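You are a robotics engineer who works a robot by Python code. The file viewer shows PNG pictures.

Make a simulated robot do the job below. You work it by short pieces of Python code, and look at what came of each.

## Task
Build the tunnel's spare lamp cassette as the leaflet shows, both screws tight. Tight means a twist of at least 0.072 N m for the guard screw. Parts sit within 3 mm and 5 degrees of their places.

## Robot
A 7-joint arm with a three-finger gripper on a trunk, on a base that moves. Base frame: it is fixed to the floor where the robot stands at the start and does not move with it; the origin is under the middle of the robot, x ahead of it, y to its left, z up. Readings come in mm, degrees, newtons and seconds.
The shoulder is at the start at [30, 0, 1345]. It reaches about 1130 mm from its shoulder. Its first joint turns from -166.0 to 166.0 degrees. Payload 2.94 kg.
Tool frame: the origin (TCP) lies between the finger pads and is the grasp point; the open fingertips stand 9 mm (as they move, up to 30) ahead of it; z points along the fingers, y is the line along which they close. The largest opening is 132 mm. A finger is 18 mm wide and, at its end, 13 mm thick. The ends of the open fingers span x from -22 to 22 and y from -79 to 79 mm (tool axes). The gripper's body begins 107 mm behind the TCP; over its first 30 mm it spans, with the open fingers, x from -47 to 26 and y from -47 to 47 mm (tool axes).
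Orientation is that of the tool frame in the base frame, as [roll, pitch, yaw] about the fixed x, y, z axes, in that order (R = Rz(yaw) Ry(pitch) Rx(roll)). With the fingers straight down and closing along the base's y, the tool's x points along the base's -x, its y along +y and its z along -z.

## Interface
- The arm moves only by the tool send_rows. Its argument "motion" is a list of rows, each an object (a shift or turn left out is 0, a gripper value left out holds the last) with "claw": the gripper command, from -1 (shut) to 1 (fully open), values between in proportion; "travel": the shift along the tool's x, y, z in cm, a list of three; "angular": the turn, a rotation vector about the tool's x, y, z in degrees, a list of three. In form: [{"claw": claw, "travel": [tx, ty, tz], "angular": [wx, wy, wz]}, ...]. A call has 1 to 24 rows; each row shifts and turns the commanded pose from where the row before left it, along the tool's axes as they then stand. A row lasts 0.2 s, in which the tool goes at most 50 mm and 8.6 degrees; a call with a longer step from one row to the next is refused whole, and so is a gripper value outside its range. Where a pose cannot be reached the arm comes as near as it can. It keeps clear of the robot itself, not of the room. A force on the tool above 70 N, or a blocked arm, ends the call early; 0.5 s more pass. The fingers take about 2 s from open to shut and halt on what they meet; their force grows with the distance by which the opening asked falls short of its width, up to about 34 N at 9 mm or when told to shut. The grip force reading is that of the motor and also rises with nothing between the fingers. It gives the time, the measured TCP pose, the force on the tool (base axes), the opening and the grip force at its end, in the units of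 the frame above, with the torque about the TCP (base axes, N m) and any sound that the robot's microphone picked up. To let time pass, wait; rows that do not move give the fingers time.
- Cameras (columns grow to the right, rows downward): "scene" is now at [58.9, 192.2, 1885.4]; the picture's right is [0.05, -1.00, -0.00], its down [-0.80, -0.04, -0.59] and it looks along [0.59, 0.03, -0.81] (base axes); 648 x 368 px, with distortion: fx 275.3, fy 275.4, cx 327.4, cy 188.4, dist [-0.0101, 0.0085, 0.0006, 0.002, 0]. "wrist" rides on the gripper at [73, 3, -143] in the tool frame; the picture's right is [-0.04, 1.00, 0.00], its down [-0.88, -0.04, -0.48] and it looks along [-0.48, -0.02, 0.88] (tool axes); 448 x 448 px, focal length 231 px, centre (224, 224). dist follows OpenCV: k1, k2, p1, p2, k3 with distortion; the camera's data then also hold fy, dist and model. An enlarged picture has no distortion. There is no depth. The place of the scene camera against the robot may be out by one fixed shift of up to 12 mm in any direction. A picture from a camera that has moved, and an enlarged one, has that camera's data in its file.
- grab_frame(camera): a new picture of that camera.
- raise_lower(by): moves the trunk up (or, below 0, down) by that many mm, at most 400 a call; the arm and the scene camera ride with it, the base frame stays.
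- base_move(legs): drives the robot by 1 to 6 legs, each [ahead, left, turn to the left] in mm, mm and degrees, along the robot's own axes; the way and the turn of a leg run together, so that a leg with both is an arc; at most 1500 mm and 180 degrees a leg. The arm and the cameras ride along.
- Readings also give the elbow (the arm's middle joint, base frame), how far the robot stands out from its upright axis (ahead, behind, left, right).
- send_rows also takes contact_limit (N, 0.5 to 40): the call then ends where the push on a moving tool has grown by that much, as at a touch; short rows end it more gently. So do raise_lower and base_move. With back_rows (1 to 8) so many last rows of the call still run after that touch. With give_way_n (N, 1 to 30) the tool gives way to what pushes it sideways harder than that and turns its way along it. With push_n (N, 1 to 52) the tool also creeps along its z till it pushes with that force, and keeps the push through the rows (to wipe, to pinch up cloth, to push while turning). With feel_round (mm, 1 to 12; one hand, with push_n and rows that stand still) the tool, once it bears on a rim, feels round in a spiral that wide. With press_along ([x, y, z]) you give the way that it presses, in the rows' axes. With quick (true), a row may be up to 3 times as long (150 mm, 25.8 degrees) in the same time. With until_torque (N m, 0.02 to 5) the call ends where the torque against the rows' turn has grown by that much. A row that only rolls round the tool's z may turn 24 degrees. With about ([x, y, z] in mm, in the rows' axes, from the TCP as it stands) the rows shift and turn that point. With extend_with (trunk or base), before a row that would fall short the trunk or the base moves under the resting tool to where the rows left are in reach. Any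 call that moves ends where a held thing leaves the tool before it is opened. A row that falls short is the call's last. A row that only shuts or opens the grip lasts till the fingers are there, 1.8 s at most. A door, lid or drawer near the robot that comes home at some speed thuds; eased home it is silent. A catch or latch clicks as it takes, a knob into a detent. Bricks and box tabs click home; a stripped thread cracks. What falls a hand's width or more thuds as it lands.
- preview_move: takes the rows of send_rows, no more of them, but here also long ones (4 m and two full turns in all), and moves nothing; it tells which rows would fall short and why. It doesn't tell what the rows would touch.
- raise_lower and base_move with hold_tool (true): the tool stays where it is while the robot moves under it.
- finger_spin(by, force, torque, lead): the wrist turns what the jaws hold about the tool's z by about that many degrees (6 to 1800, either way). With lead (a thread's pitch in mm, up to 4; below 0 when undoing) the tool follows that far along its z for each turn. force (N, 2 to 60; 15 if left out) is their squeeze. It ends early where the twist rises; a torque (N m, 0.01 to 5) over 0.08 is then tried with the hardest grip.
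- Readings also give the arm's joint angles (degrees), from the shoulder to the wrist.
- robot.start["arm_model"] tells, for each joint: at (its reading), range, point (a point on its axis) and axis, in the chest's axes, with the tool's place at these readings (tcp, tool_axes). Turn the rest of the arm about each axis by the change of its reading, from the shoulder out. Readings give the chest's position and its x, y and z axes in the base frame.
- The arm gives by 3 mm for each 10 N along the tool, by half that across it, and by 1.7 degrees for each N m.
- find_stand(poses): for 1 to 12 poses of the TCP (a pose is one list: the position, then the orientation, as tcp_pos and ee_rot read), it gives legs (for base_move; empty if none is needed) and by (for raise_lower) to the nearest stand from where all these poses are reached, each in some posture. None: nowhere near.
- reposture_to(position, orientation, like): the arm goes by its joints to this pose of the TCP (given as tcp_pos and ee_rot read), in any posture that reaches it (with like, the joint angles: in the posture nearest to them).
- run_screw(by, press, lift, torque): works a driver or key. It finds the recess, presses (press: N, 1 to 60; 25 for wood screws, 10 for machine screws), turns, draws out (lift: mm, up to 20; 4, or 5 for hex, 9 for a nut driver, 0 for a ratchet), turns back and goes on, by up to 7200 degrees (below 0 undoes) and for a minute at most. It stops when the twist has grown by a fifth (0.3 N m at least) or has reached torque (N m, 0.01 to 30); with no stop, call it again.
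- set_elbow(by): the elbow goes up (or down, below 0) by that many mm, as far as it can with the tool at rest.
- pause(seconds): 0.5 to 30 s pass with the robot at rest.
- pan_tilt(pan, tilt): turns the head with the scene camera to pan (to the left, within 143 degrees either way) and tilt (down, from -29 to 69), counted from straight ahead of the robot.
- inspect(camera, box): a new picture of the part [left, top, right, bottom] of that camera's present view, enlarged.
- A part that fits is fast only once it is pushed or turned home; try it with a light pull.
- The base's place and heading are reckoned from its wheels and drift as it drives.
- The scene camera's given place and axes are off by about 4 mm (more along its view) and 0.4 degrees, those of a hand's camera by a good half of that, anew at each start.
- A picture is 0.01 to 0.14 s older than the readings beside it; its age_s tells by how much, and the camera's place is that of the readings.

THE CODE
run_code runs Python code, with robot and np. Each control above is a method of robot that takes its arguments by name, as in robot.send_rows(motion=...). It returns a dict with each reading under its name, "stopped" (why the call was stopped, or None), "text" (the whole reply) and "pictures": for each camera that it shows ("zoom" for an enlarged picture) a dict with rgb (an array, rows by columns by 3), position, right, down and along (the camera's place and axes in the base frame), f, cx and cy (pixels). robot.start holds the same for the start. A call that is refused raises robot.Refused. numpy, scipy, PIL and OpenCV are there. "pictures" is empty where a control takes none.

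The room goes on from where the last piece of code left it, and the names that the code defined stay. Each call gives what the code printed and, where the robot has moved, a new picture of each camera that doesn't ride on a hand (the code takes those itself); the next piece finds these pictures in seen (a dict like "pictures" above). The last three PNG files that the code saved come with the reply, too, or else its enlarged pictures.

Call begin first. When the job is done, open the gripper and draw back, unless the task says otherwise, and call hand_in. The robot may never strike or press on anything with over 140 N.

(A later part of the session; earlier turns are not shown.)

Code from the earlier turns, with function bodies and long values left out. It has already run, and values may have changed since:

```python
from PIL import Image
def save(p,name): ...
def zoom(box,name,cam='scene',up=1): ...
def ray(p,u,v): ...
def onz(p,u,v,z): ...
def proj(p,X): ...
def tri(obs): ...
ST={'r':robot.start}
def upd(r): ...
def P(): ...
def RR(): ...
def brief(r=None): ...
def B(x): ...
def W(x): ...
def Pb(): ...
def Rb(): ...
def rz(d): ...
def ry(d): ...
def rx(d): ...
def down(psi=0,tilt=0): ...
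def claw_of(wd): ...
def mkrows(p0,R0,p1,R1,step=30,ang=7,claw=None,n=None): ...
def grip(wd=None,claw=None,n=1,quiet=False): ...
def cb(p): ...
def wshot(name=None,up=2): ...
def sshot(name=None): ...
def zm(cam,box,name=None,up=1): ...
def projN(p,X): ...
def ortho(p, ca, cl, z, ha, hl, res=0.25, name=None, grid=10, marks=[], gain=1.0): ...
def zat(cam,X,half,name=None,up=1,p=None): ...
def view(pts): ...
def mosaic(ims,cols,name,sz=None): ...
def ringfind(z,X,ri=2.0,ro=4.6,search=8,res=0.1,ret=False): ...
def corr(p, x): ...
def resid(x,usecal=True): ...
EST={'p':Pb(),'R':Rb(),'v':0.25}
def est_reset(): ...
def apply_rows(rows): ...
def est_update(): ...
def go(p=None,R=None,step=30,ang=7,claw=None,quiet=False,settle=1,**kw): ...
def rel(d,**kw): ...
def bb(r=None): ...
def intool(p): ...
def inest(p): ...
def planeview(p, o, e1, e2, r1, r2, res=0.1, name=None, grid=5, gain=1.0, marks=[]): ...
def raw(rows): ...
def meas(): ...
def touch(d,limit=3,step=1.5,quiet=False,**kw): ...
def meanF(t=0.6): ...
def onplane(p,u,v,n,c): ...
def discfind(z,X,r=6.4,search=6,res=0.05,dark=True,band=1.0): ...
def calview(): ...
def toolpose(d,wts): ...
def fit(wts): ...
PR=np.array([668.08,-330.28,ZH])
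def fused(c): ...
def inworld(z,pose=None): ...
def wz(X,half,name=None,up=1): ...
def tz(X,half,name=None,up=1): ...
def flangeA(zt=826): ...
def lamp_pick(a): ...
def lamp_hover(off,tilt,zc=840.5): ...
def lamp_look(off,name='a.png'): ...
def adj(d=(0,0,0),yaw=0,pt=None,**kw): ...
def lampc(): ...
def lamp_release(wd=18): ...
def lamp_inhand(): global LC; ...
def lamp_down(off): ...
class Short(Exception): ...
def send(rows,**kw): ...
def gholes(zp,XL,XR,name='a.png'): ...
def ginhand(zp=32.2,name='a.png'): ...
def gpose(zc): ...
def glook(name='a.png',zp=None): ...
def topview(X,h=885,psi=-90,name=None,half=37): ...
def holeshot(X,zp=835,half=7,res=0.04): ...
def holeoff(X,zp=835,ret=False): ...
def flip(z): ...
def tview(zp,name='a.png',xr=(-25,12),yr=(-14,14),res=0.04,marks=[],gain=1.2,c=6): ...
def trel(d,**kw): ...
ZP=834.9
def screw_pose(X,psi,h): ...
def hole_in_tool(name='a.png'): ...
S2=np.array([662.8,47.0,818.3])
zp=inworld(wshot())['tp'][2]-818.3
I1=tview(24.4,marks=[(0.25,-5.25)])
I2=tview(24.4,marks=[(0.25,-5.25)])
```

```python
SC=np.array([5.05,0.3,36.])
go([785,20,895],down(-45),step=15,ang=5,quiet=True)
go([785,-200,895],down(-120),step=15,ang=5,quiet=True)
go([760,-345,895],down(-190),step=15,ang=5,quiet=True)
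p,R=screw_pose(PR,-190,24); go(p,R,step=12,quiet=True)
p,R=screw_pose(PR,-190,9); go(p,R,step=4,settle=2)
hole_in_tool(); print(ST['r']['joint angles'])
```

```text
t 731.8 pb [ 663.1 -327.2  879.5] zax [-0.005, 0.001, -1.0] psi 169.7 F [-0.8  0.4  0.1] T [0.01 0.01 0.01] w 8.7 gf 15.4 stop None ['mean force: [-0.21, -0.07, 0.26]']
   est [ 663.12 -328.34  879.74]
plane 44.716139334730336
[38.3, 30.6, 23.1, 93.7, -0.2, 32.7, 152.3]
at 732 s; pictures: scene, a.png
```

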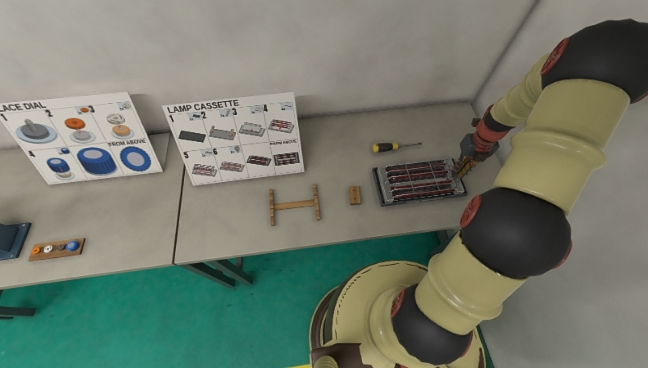

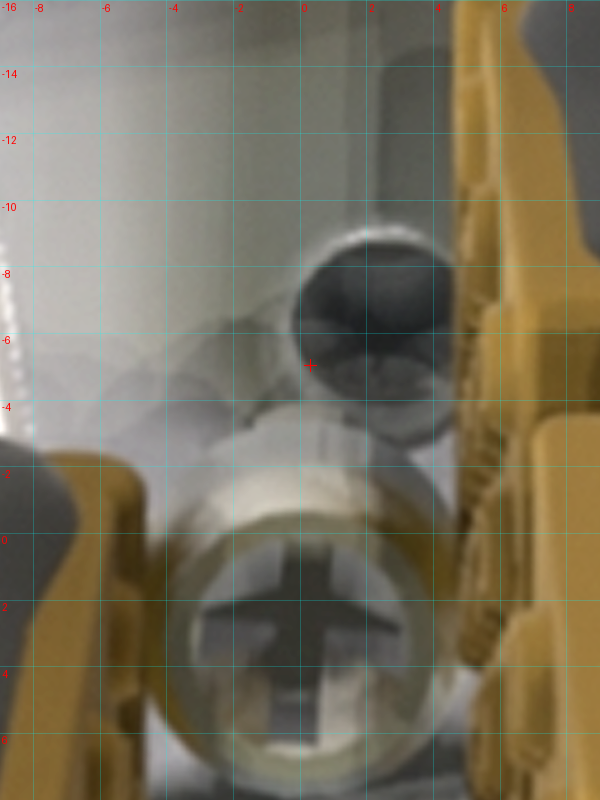

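```python
trel([1.0,2.3,0],step=1,settle=1,quiet=True); trel([0,0,3.5],step=1.2,settle=2)
hole_in_tool()
```

```text
t 734.0 pb [ 663.2 -331.3  876.7] zax [-0.005, 0.001, -1.0] psi 169.7 F [ 0.4 -0.3  0.8] T [-0.02  0.03  0.01] w 8.7 gf 14.6 stop None ['mean force: [-0.03, 0.21, 0.55]']
   est [ 663.67 -330.86  876.32]
plane 41.64394736181342
at 734 s; pictures: scene, a.png
```

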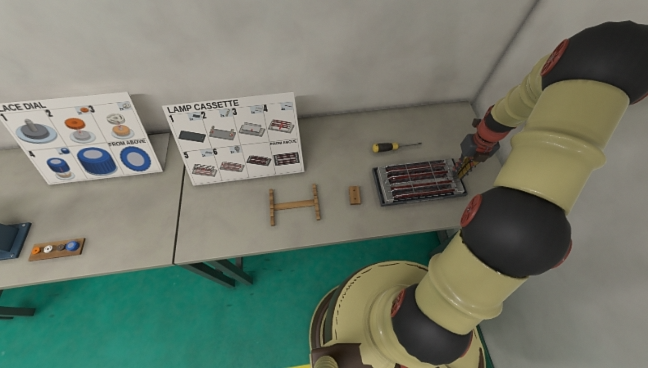

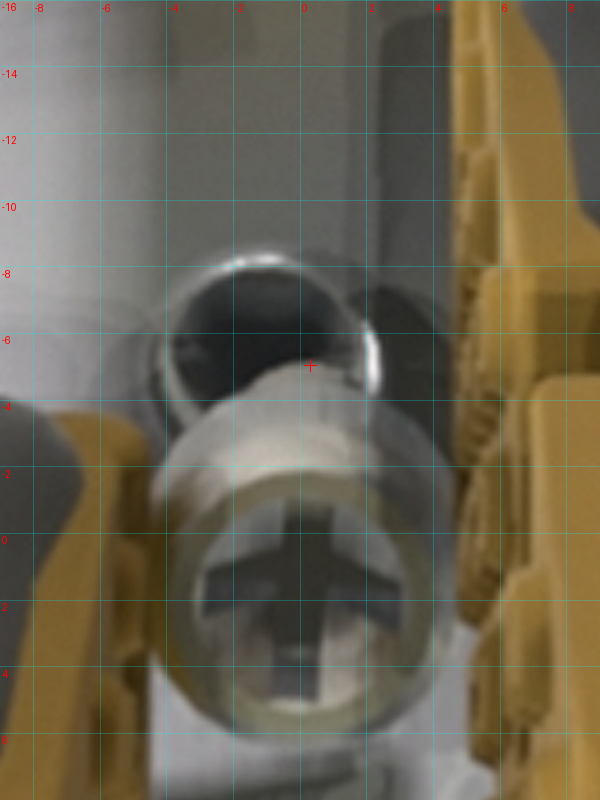

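```python
trel([0.1,-0.9,2.2],step=1,settle=2)
hole_in_tool()
```

```text
t 735.1 pb [ 664.2 -330.1  874.7] zax [-0.005, 0.001, -1.0] psi 169.7 F [-0.1  0.2 -0.2] T [-0.03 -0.    0.  ] w 8.7 gf 15.1 stop None ['mean force: [-0.06, -0.04, 0.32]']
   est [ 663.97 -330.01  874.23]
plane 39.609616138187306
at 735 s; pictures: scene, a.png
```

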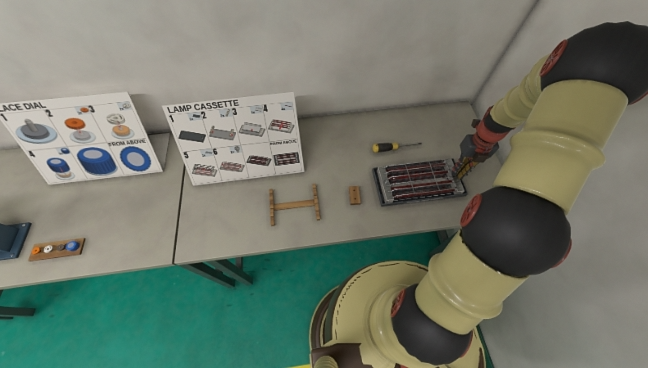

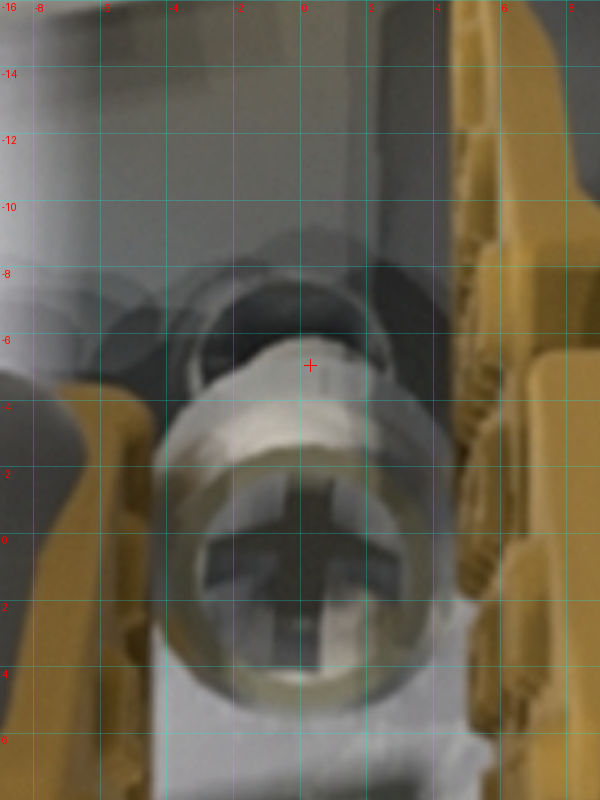

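```python
trel([-0.1,-0.4,2.0],step=1,settle=2)
hole_in_tool()
```

```text
t 736.2 pb [ 663.3 -329.   873.1] zax [-0.005, 0.001, -1.0] psi 169.7 F [0.4 0.7 0.1] T [-0.02 -0.   -0.01] w 8.7 gf 15.1 stop None ['mean force: [-0.19, -0.25, 0.21]']
   est [ 663.83 -329.5   872.39]
plane 37.49572545543952
at 736 s; pictures: scene, a.png
```

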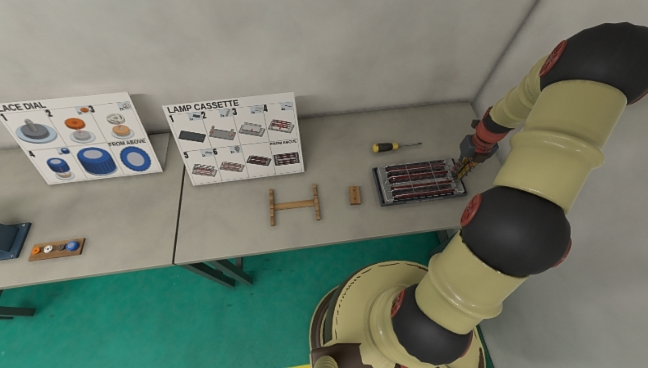

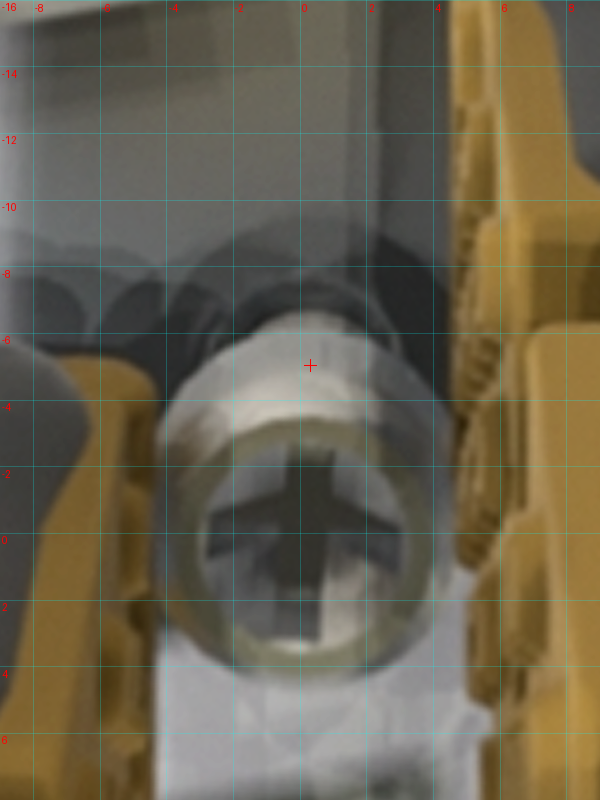

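```python
r=touch([0,0,-9],limit=2,step=0.5); print(meanF(1),'tip depth below plate top',ZP-(Pb()[2]-36))
I=tview(24.4,marks=[(0.3,-5.05)])
```

```text
t 738.6 pb [ 664.2 -329.4  869.3] zax [-0.005, 0.004, -1.0] psi 169.8 F [3.2 1.1 0.3] T [-0.   -0.05 -0.01] w 8.7 gf 15.2 stop stopped in row 10: the force on the tool changed by as much as was asked; the commanded pose now lies on the row's line, as far along as the tool got ["stopped in row 10: the force on the tool changed by as much as was asked; the commanded pose now lies on the row's line, as far along as the tool got"]
[ 3.09  0.53 -0.26] tip depth below plate top 1.6000000000000227
at 740 s; pictures: scene, a.png
```

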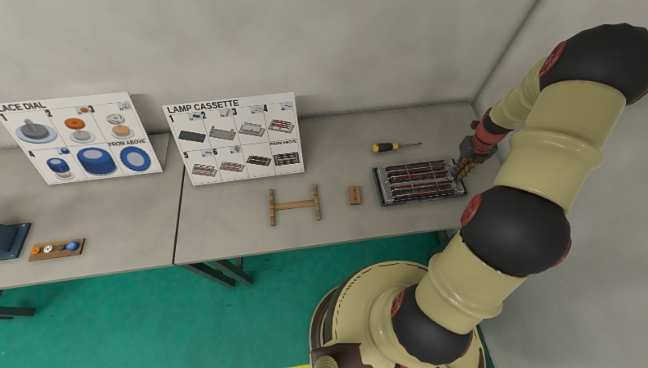

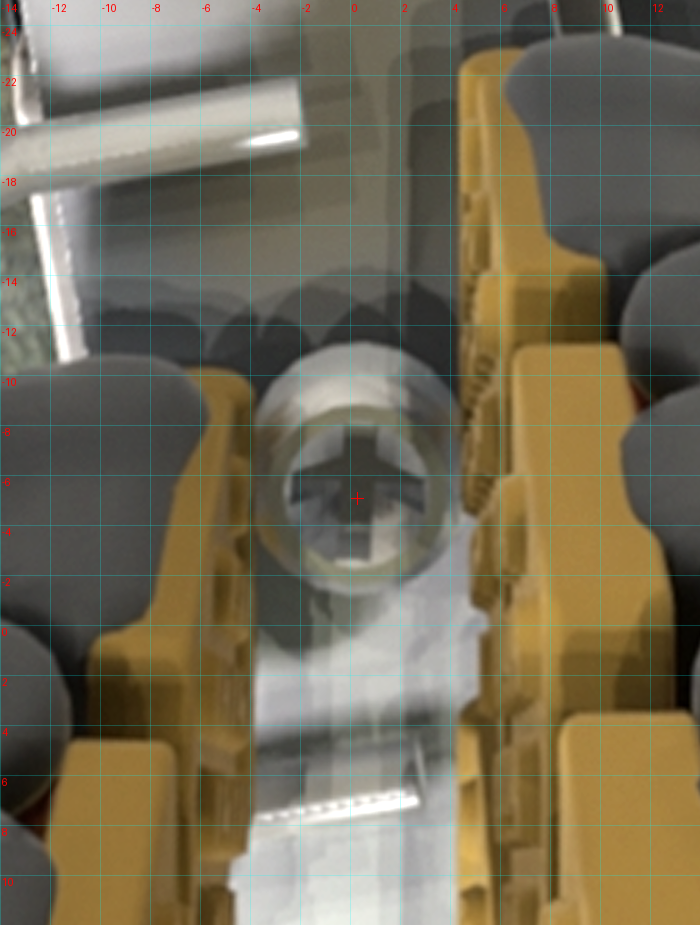

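```python
rel([0.5,0.1,-0.7],settle=2); print(meanF(1))
grip(13.5,n=3)
I1=tview(24.4,marks=[(0.25,-5.25)])
touch([0,0,10],limit=2.5,step=1.5); rel([0,0,20],quiet=True,step=5)
grip(50,quiet=True)
go([668,-340,905],down(-120),quiet=True)
z=topview(PR); ortho(z,PR[0],PR[1],843,14,14,0.04,'a.png',grid=2,gain=1.3); I2=Image.open('a.png').copy(); sR_top=z
go([668,-230,905],rx(-20)@down(-90),quiet=True)
sR_side=wz(PR+[0,0,6],37,'b.png',2); print(sR_side['position'])
mosaic([I1,I2],2,'a.png')
```

```text
t 740.3 pb [ 664.2 -329.4  869.3] zax [-0.005, 0.003, -1.0] psi 169.8 F [ 1.5 -0.6  2.9] T [-0.04 -0.03 -0.04] w 8.7 gf 15.0 stop None ['mean force: [1.42, 0.78, 1.3]']
   est [ 664.45 -329.32  868.92]
[-0.06 -0.36  2.67]
t 742.7 pb [ 664.  -329.3  867.2] zax [-0.007, 0.001, -1.0] psi 169.7 F [ 0.4  0.5 -0.4] T [-0.    0.02  0.  ] w 13.3 gf 0.1 stop None ['mean force: [-0.03, -0.44, 0.99]']
t 744.6 pb [ 664.3 -329.7  878.7] zax [-0.007, 0.001, -1.0] psi 169.7 F [-0.1 -0.9  0.4] T [-0.   -0.01  0.02] w 13.3 gf 0.1 stop None []
[ 669.33 -115.12 1009.45]
at 753 s; pictures: scene, b.png, a.png
```

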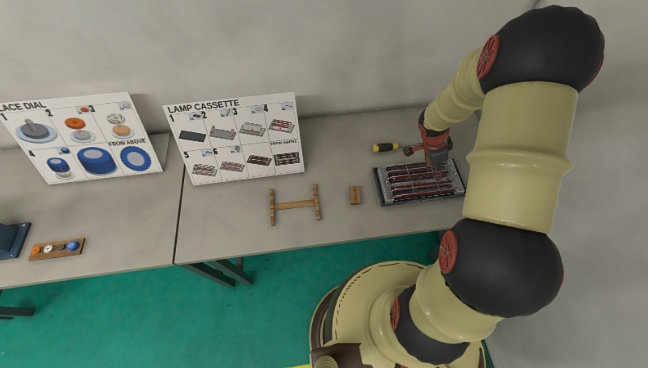

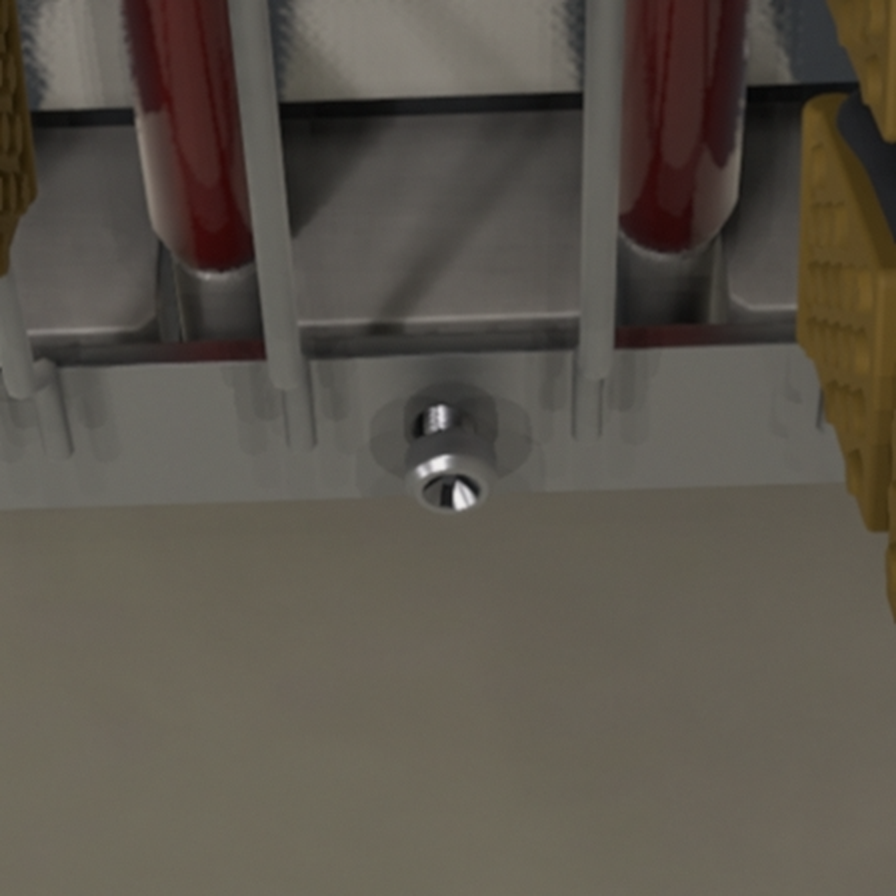

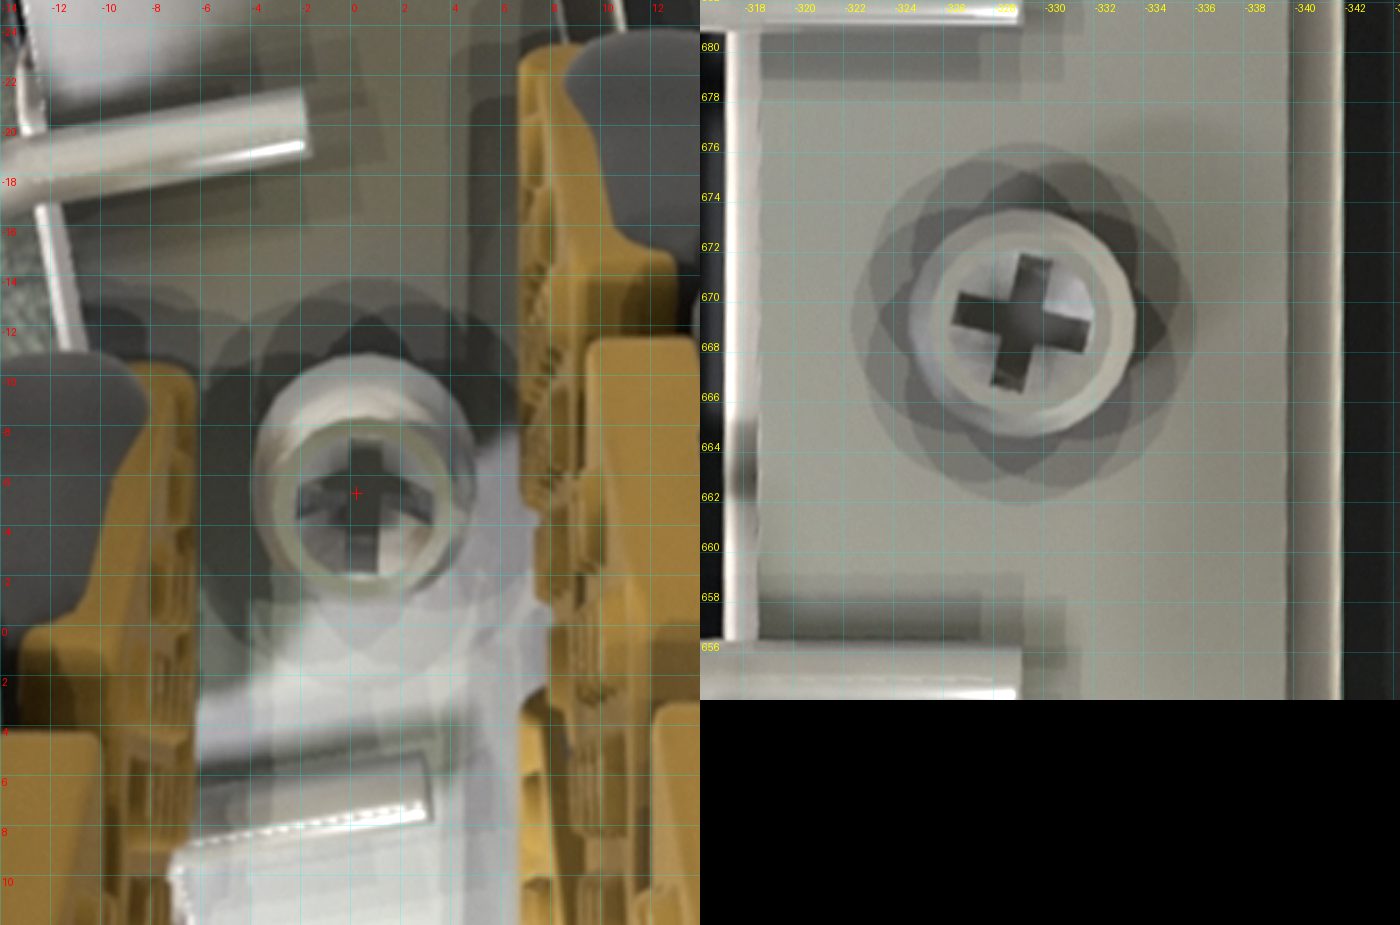

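```python
grip(claw=1,quiet=True)
go([800,-200,950],down(-45),quiet=True); go([905,-160,950],down(0),quiet=True)
zD=wz([835,-160,816],120); ortho(zD,835,-162,816,35,115,0.2,'a.png')
go([835,-60,930],down(-90),quiet=True)
zD2=wz([835,-160,816],110); ortho(zD2,835,-162,816,35,115,0.2,'b.png')
go([700,60,1000],down(-90),quiet=True)
Rh=rx(-90)@down(-90); print(Rh)
print(robot.preview_move(motion=mkrows(EST['p'],EST['R'],np.array([640,60,1100.]),Rh,n=6))['text'])
```

```text
[[-0.  1.  0.]
 [ 0.  0. -1.]
 [-1. -0. -0.]]
every row is in reach
at 765 s; pictures: scene, a.png, b.png
```

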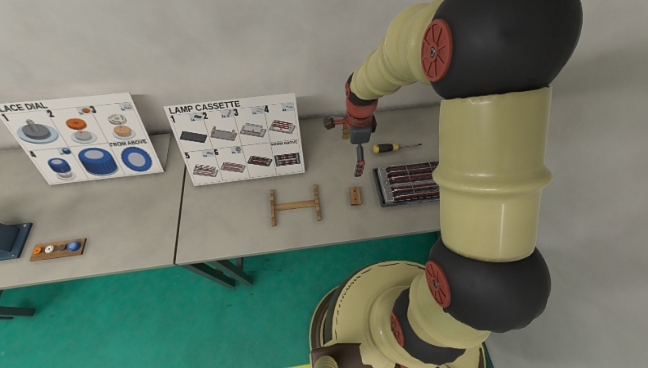

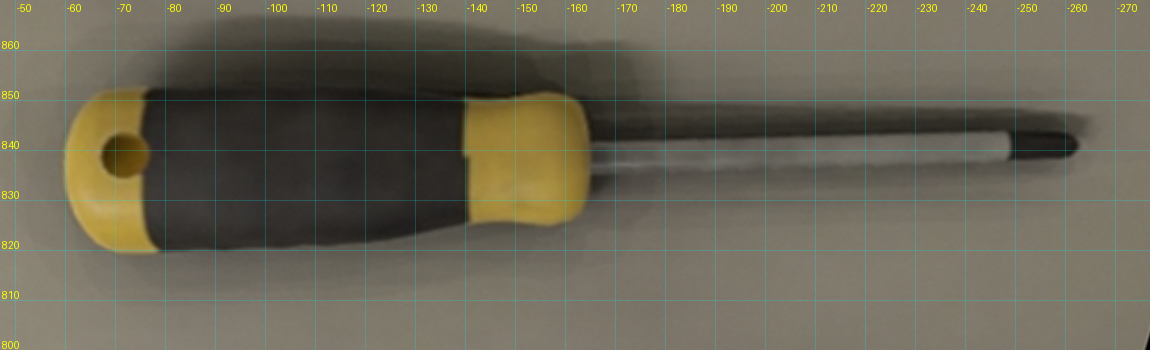

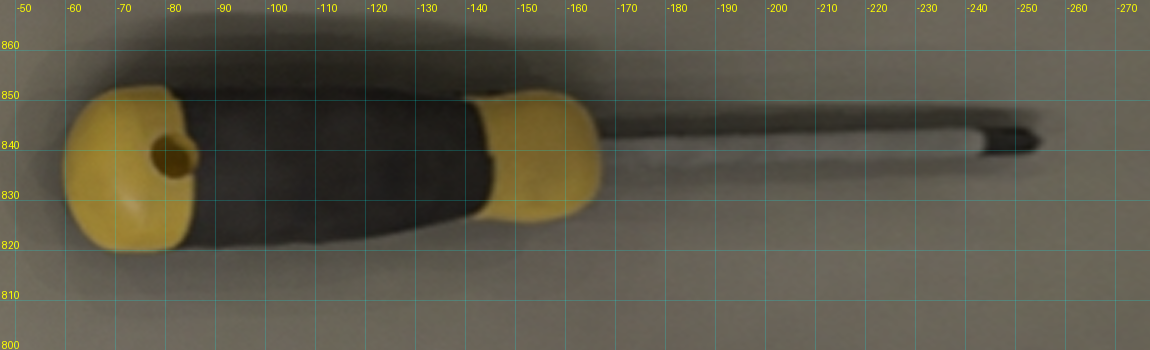

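```python
grip(45,quiet=True)
go([640,200,1300],down(-90),quiet=True)
r=upd(robot.pan_tilt(pan=0,tilt=35))
s=sshot(); c=Pb()+[0,0,130]; z=zat('scene',c,100,p=s)
R_=Rb(); planeview(z,Pb(),-R_[:,0],R_[:,2],(-120,120),(-330,50),0.4,'a.png',grid=20); print(s['position'])
```

```text
[ 251.06  224.01 1752.6 ]
at 772 s; pictures: scene, a.png
```

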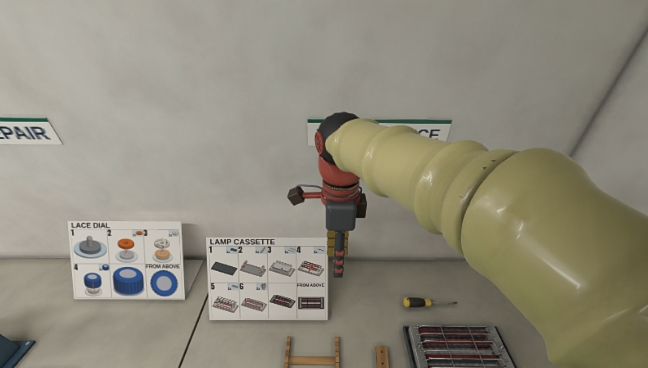

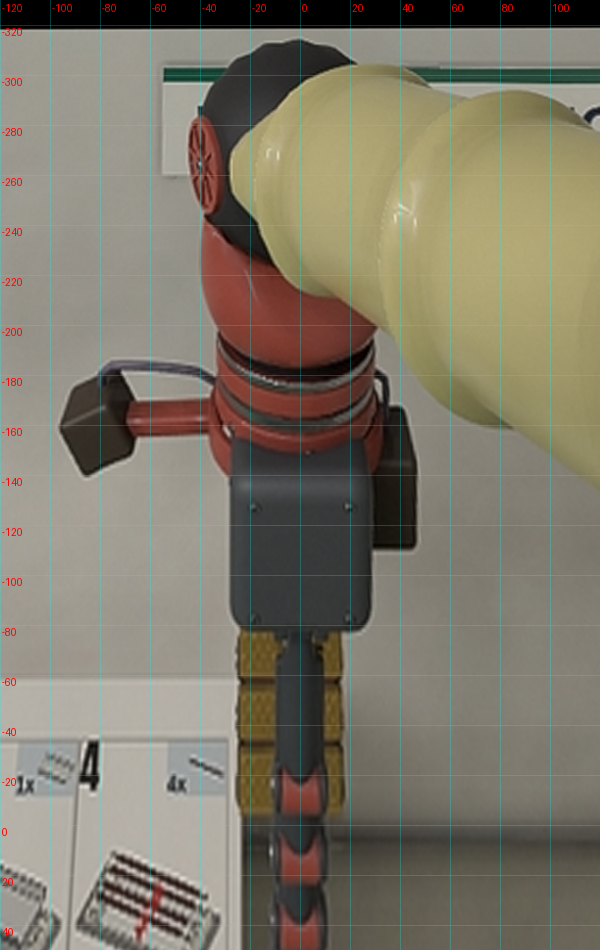

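```python
r=upd(robot.pan_tilt(pan=-8,tilt=62))
go([640,270,1000],quiet=True); go([640,275,900],quiet=True)
k1=wz([640,346,812],100); ortho(k1,640,346,813,75,20,0.15,'a.png',grid=5); I1=Image.open('a.png').copy()
go([640,430,900],quiet=True)
k2=wz([640,346,812],70); ortho(k2,640,346,813,75,20,0.15,'a.png',grid=5); I2=Image.open('a.png').copy()
go([640,120,900],quiet=True)
k3=wz([640,192,812],100); ortho(k3,640,192,813,75,20,0.15,'a.png',grid=5); I3=Image.open('a.png').copy()
mosaic([I1,I2,I3],3,'a.png'); Image.fromarray(k2['rgb']).resize((896,896),Image.LANCZOS).save('b.png'); print(k1['position'],k2['position'])
```

```text
[ 642.96  347.02 1037.88] [ 642.41  501.57 1038.97]
at 782 s; pictures: scene, a.png, b.png
```

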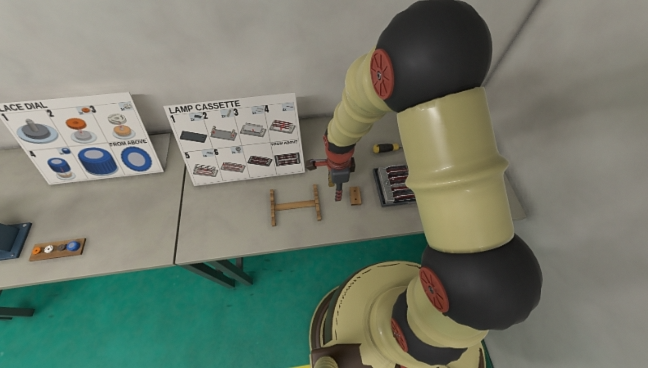

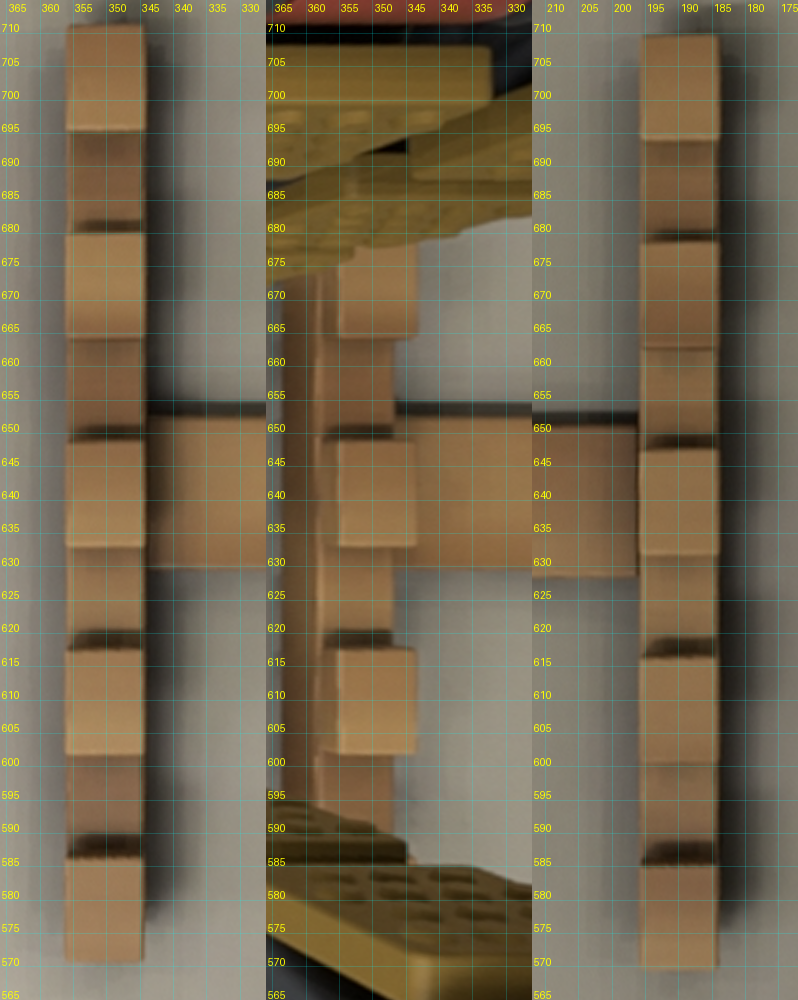

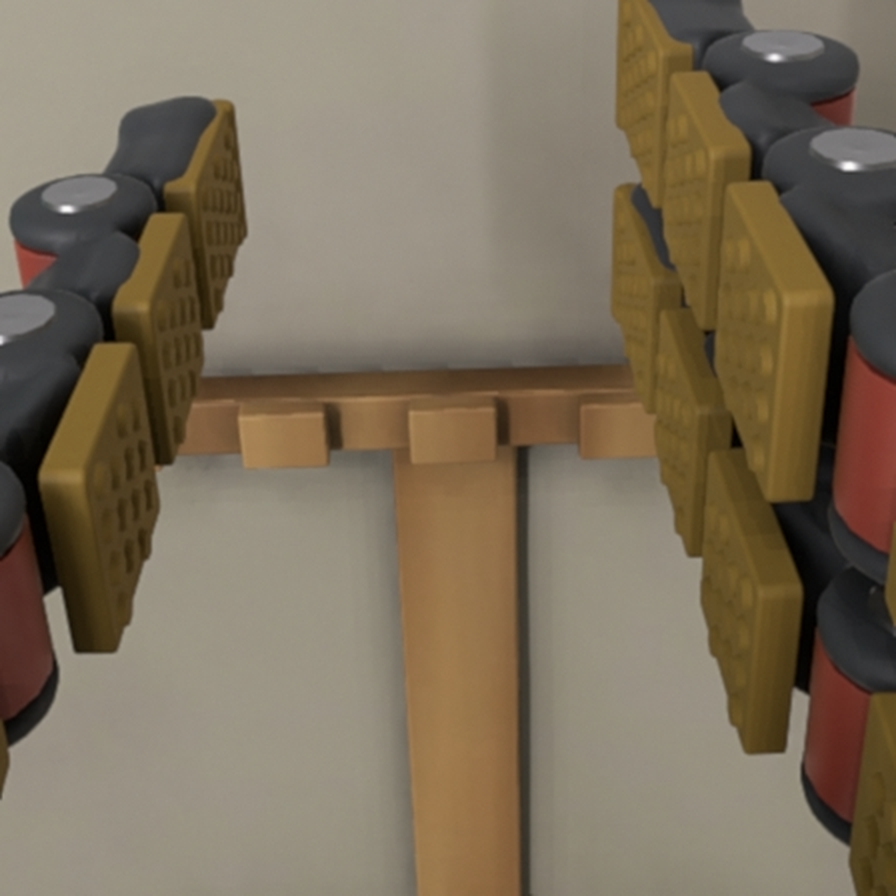

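```python
def avgFT(n=40):
    F=[];T=[]
    for i in range(n):
        r=upd(robot.send_rows(motion=[{}])); F.append(B(r['force'])); T.append(B(r['wrist_torque']))
    return np.mean(F,0),np.mean(T,0)
grip(46,quiet=True)
go([760,0,940],down(0),quiet=True); go([837,-98,900],down(91.5),quiet=True); go([837,-98,872],step=8,quiet=True)
F0,T0=avgFT(50); print(F0,T0.round(4)*1000)
z=wz([837,-130,816],110); ortho(z,837,-162,815,35,115,0.2,'a.png',marks=[z['tp'][:2]])
```

```text
[0.11 0.03 0.13] [ 3.9 -0.1  2.2]
at 806 s; pictures: scene, a.png
```

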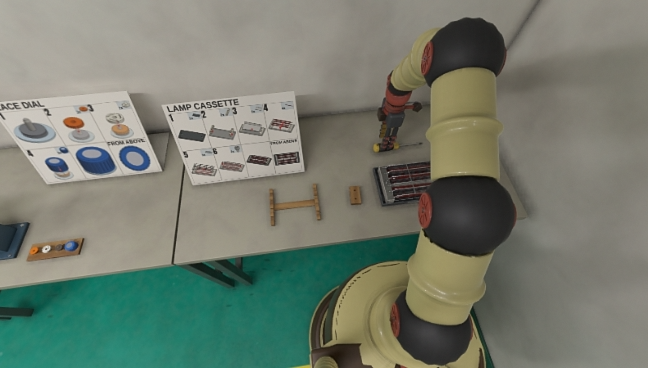

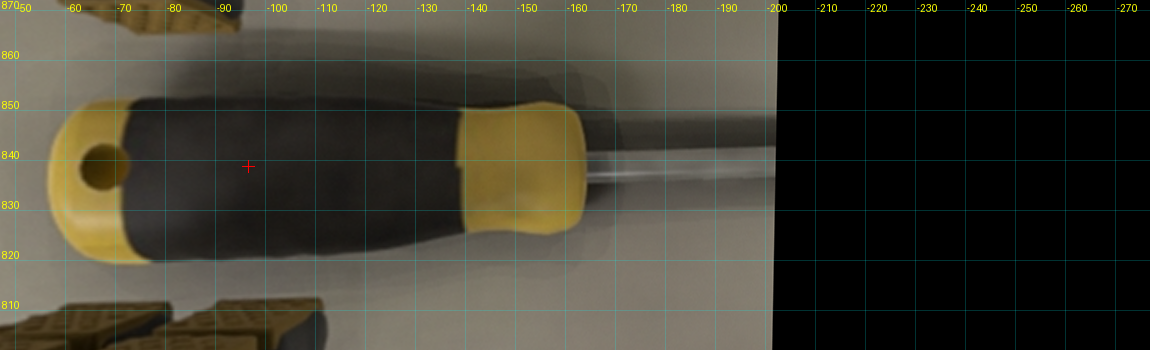

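```python
rel([-1.9,-1,0],quiet=True)
r=touch([0,0,838.5-EST['p'][2]],limit=3,step=2.5)
DRV_HOME=(EST['p'].copy(),EST['R'].copy())
if not r['stopped']:
    grip(claw=-1,n=3); print(meanF())
    rel([0,0,6],step=2,quiet=True); rel([0,0,28],step=7)
    F1,T1=avgFT(90); print(F1,T1*1000); dF=F1-F0; dT=T1-T0; print('weight',dF[2],'COM offset along l',dT[0]/dF[2]*1000)
w_=intool(wshot('b.png'))
planeview(w_,[0,0,23],[1,0,0],[0,1,0],(-60,120),(-30,30),0.17,'a.png',grid=10)
```

```text
t 809.9 pb [836.5 -98.  839.3] zax [0.002, -0.005, -1.0] psi 91.4 F [ 0.2  0.1 -0.6] T [ 0.    0.01 -0.02] w 45.1 gf 0.0 stop None []
t 811.7 pb [836.4 -97.8 839.6] zax [-0.002, -0.005, -1.0] psi 91.4 F [ 0.6 -0.6  1.4] T [-0.    0.02  0.  ] w 33.5 gf 33.9 stop None ['mean force: [-0.08, 0.11, 1.28]']
[-0.04 -0.03  2.43]
t 814.4 pb [836.5 -97.4 872.6] zax [-0.002, -0.004, -1.0] psi 91.4 F [ 0.4 -0.2 -0.8] T [0.02 0.03 0.  ] w 33.5 gf 34.5 stop None []
   est [836.45 -97.78 872.65]
[-0.02 -0.05 -0.8 ] [41.85 -2.74 -1.33]
weight -0.9362222222222227 COM offset along l -40.50732291856568
at 841 s; pictures: scene, b.png, a.png
```

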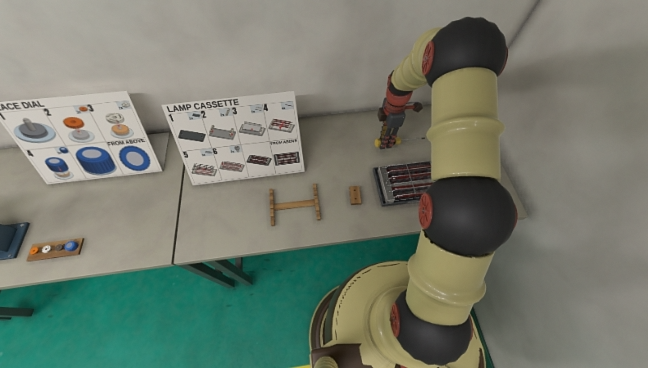

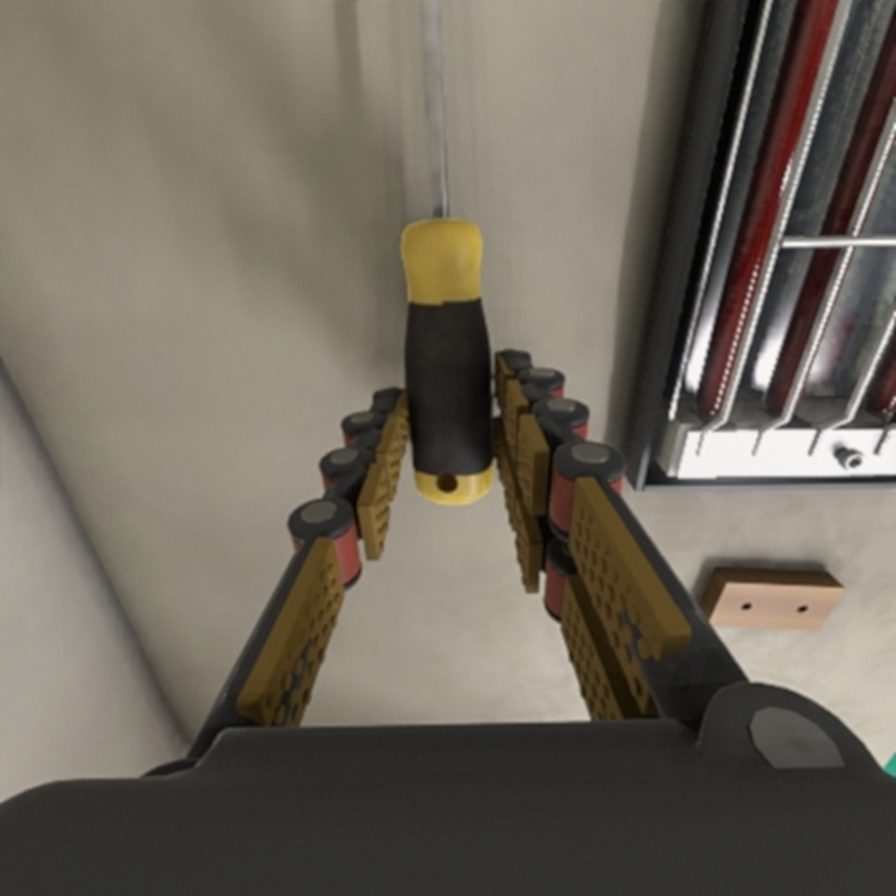

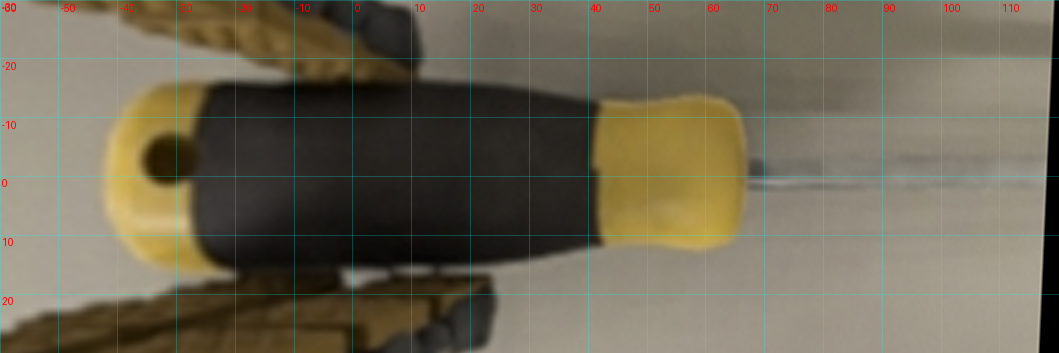

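```python
RD=rx(6.5)@down(89.5); DP=np.array([24,-0.4,25.2])
go([800,-60,920],quiet=True,step=15)
go([640,200,920],down(89.5),quiet=True,step=20)
tgt=np.array([594.2,344.3,827.])
go(tgt+[0,0,25]-RD@DP,RD,step=15,quiet=True); go(tgt+[0,0,8]-RD@DP,RD,step=5)
z=wz([594,320,820],130); ortho(z,594,320,815,40,90,0.18,'a.png')
zat('scene',[594,300,820],25,'b.png',1.6)
```

```text
t 851.4 pb [593.4 364.3 861.4] zax [0.002, 0.113, -0.994] psi 89.1 F [ 0.6  0.  -0.6] T [0.09 0.02 0.  ] w 33.5 gf 33.9 stop None []
   est [593.75 364.85 862.18]
at 851 s; pictures: scene, a.png, b.png
```

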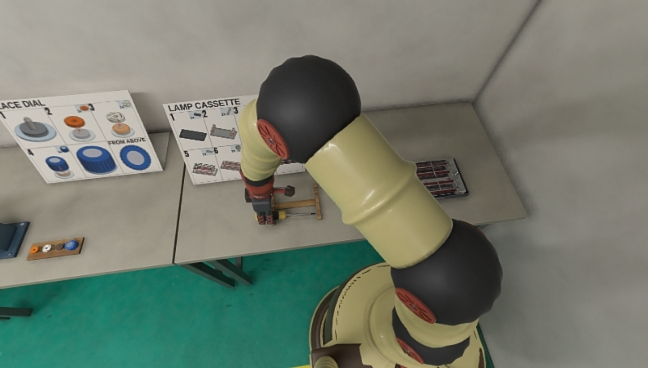

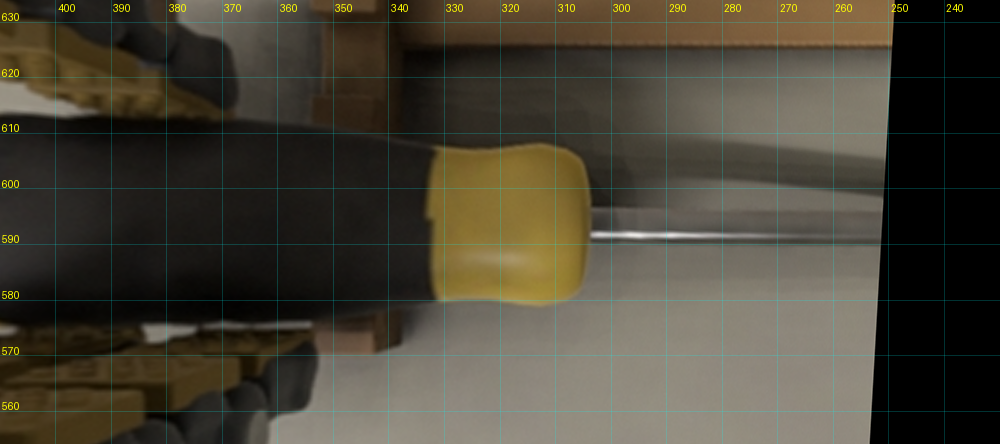

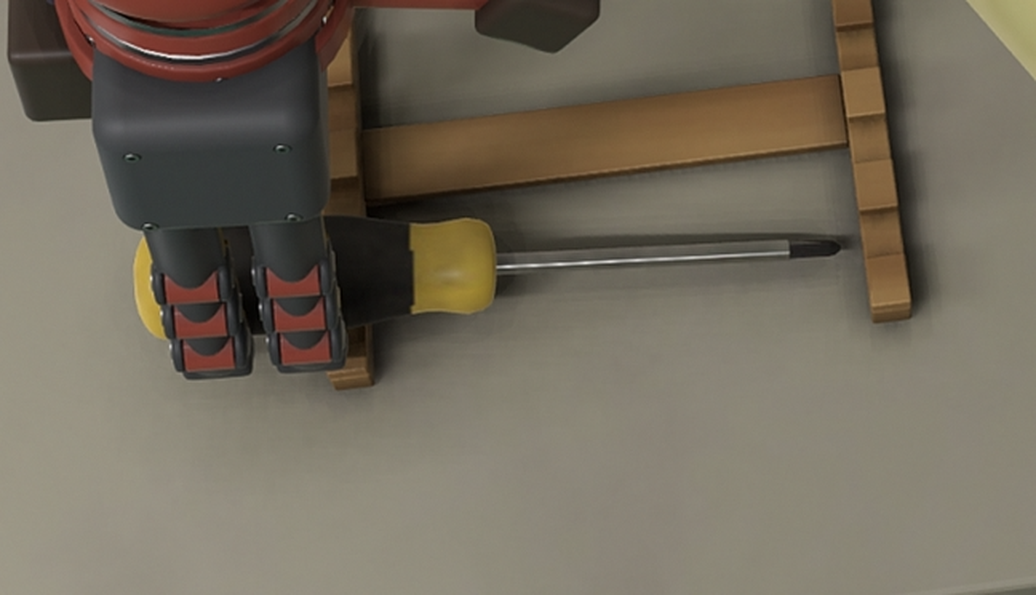

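```python
r=touch([0,0,-12],limit=2,step=0.8); print(meanF(),B(ST['r']['wrist_torque']))
r=touch([0,0,-3],limit=2,step=0.5); print(meanF(),B(ST['r']['wrist_torque']))
print('axis point',Pb()+Rb()@DP)
zat('scene',[594,300,820],25,'b.png',1.6)
```

```text
t 853.8 pb [594.2 364.3 856.6] zax [0.002, 0.113, -0.994] psi 89.1 F [ 0.   0.4 -0.9] T [ 0.04 -0.03 -0.02] w 33.5 gf 34.1 stop stopped in row 9: the force on the tool changed by as much as was asked; the commanded pose now lies on the row's line, as far along as the tool got ["stopped in row 9: the force on the tool changed by as much as was asked; the commanded pose now lies on the row's line, as far along as the tool got"]
[-0.09 -0.2  -0.56] [ 0.04 -0.03  0.02]
t 855.4 pb [593.8 364.2 856.6] zax [0.002, 0.113, -0.994] psi 89.1 F [ 0.2  1.1 -0.3] T [ 0.01  0.02 -0.02] w 33.5 gf 33.8 stop stopped in row 2: the force on the tool changed by as much as was asked; the commanded pose now lies on the row's line, as far along as the tool got ["stopped in row 2: the force on the tool changed by as much as was asked; the commanded pose now lies on the row's line, as far along as the tool got"]
[ 0.12 -0.07 -0.56] [ 0.09 -0.01  0.  ]
axis point [593.93 343.43 828.85]
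at 856 s; pictures: scene, b.png
```

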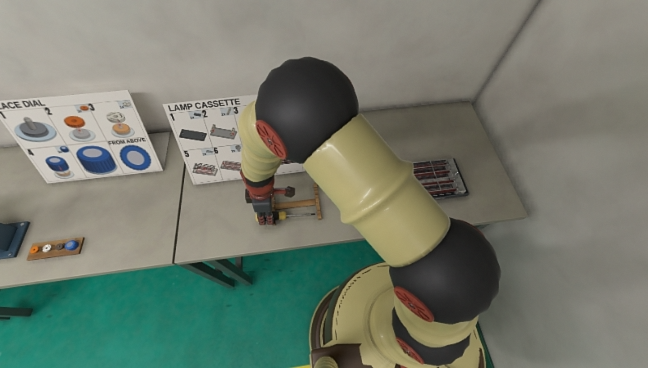

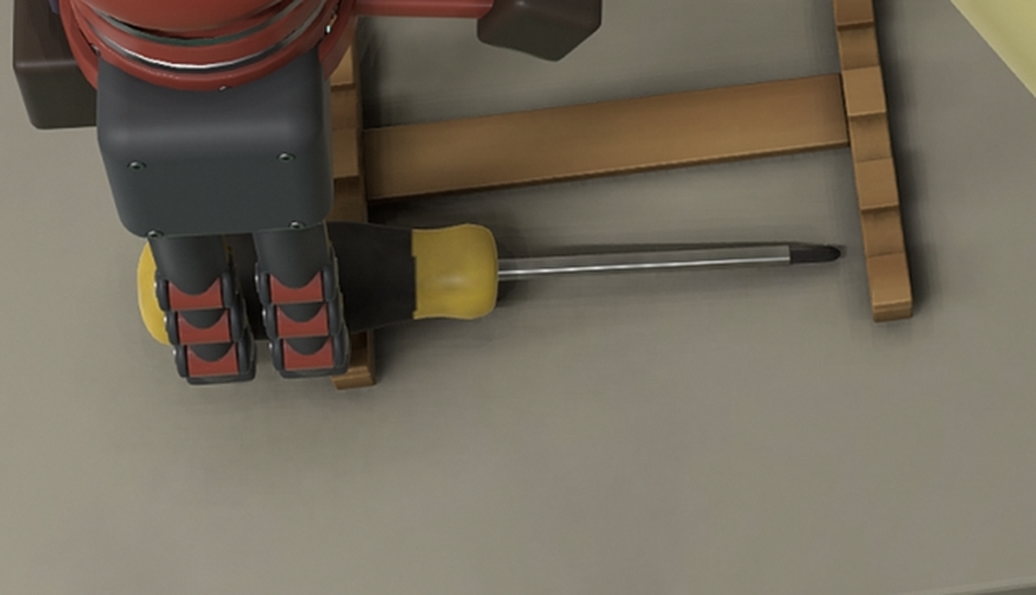

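```python
RACK_POSE=(EST['p'].copy(),EST['R'].copy())
r=grip(44,n=3)
touch([0,0,25],limit=3,step=3); rel([0,0,30],quiet=True); grip(claw=1,quiet=True)
go([666,300,940],down(0),quiet=True)
d1=wz([594,300,820],140); ortho(d1,594,305,820,35,115,0.2,'a.png')
go([500,300,960],ry(-20)@down(0),quiet=True)
d2=wz([594,300,820],110); print(d1['position'],d2['position'])
planeview(d2,[594,0,0],[0,-1,0],[0,0,-1],(-420,-190),(-865,-790),0.2,'b.png',grid=10)
```

```text
t 857.3 pb [593.7 364.1 857.6] zax [0.002, 0.113, -0.994] psi 89.1 F [0.1 0.6 0.1] T [0.01 0.03 0.01] w 44.6 gf 0.1 stop None ['mean force: [-0.18, 0.11, -0.38]']
t 859.6 pb [594.5 365.5 881. ] zax [0.002, 0.113, -0.994] psi 89.1 F [ 1.7  0.3 -0.1] T [ 0.01  0.01 -0.02] w 44.6 gf 0.0 stop None []
[ 594.92  301.35 1078.83] [ 385.04  303.6  1063.39]
at 868 s; pictures: scene, a.png, b.png
```

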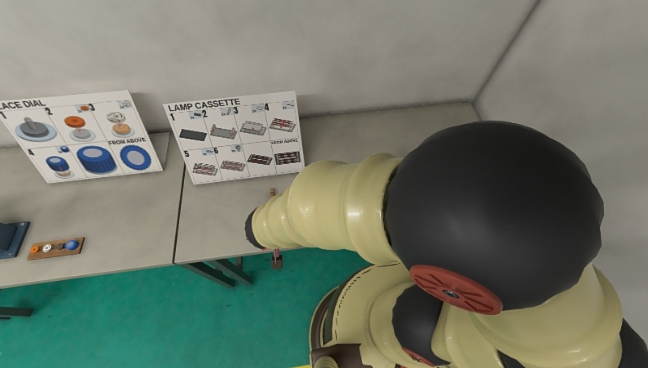

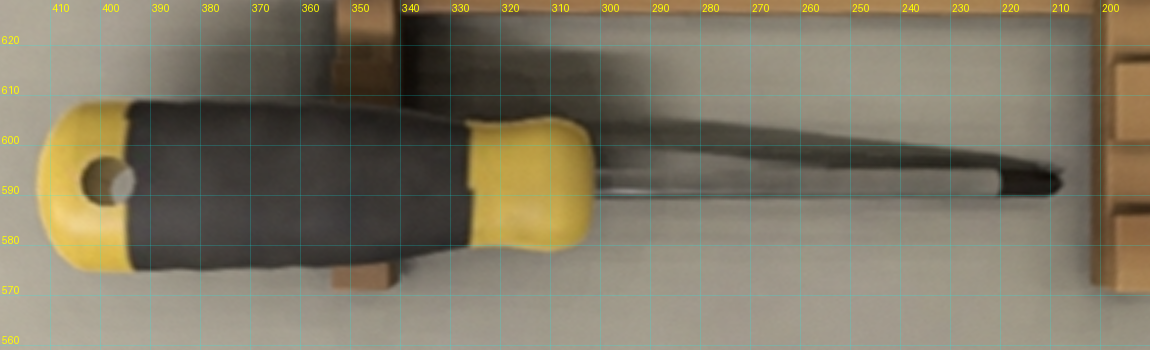

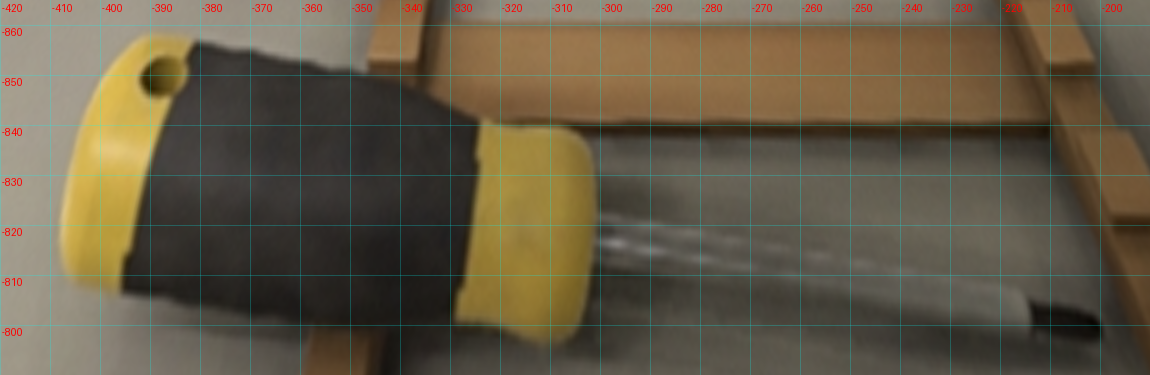

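```python
print(ST['r']['joint angles'])
go([620,330,1000],down(0),quiet=True); go([620,380,1000],down(90),quiet=True); print(ST['r']['joint angles'])
RA=rx(-80.3)@down(90); ZA=RA[:,2]
G=np.array([592.2,385.9,833.5]); pre=G-ZA*75
r1=mkrows(EST['p'],EST['R'],pre+[0,0,70],RA,n=12); r2=mkrows(pre+[0,0,70],RA,pre,RA,n=3); r3=mkrows(pre,RA,G,RA,n=3)
print(robot.preview_move(motion=r1+r2+r3)['text'])
```

```text
[-53.3, -16.9, 52.0, 116.0, -45.8, 22.7, 95.1]
[-40.1, 13.3, 25.5, 98.4, 0.1, 42.6, -49.9]
would fall short: row 12 (row 12: joint 6 at its end (1 is at the shoulder); short by 11.0 mm and 7.0 degrees; another posture of the arm reaches the last pose; with extend_with the robot looks for a place from which the rows are in reach)
at 873 s; pictures: scene
```

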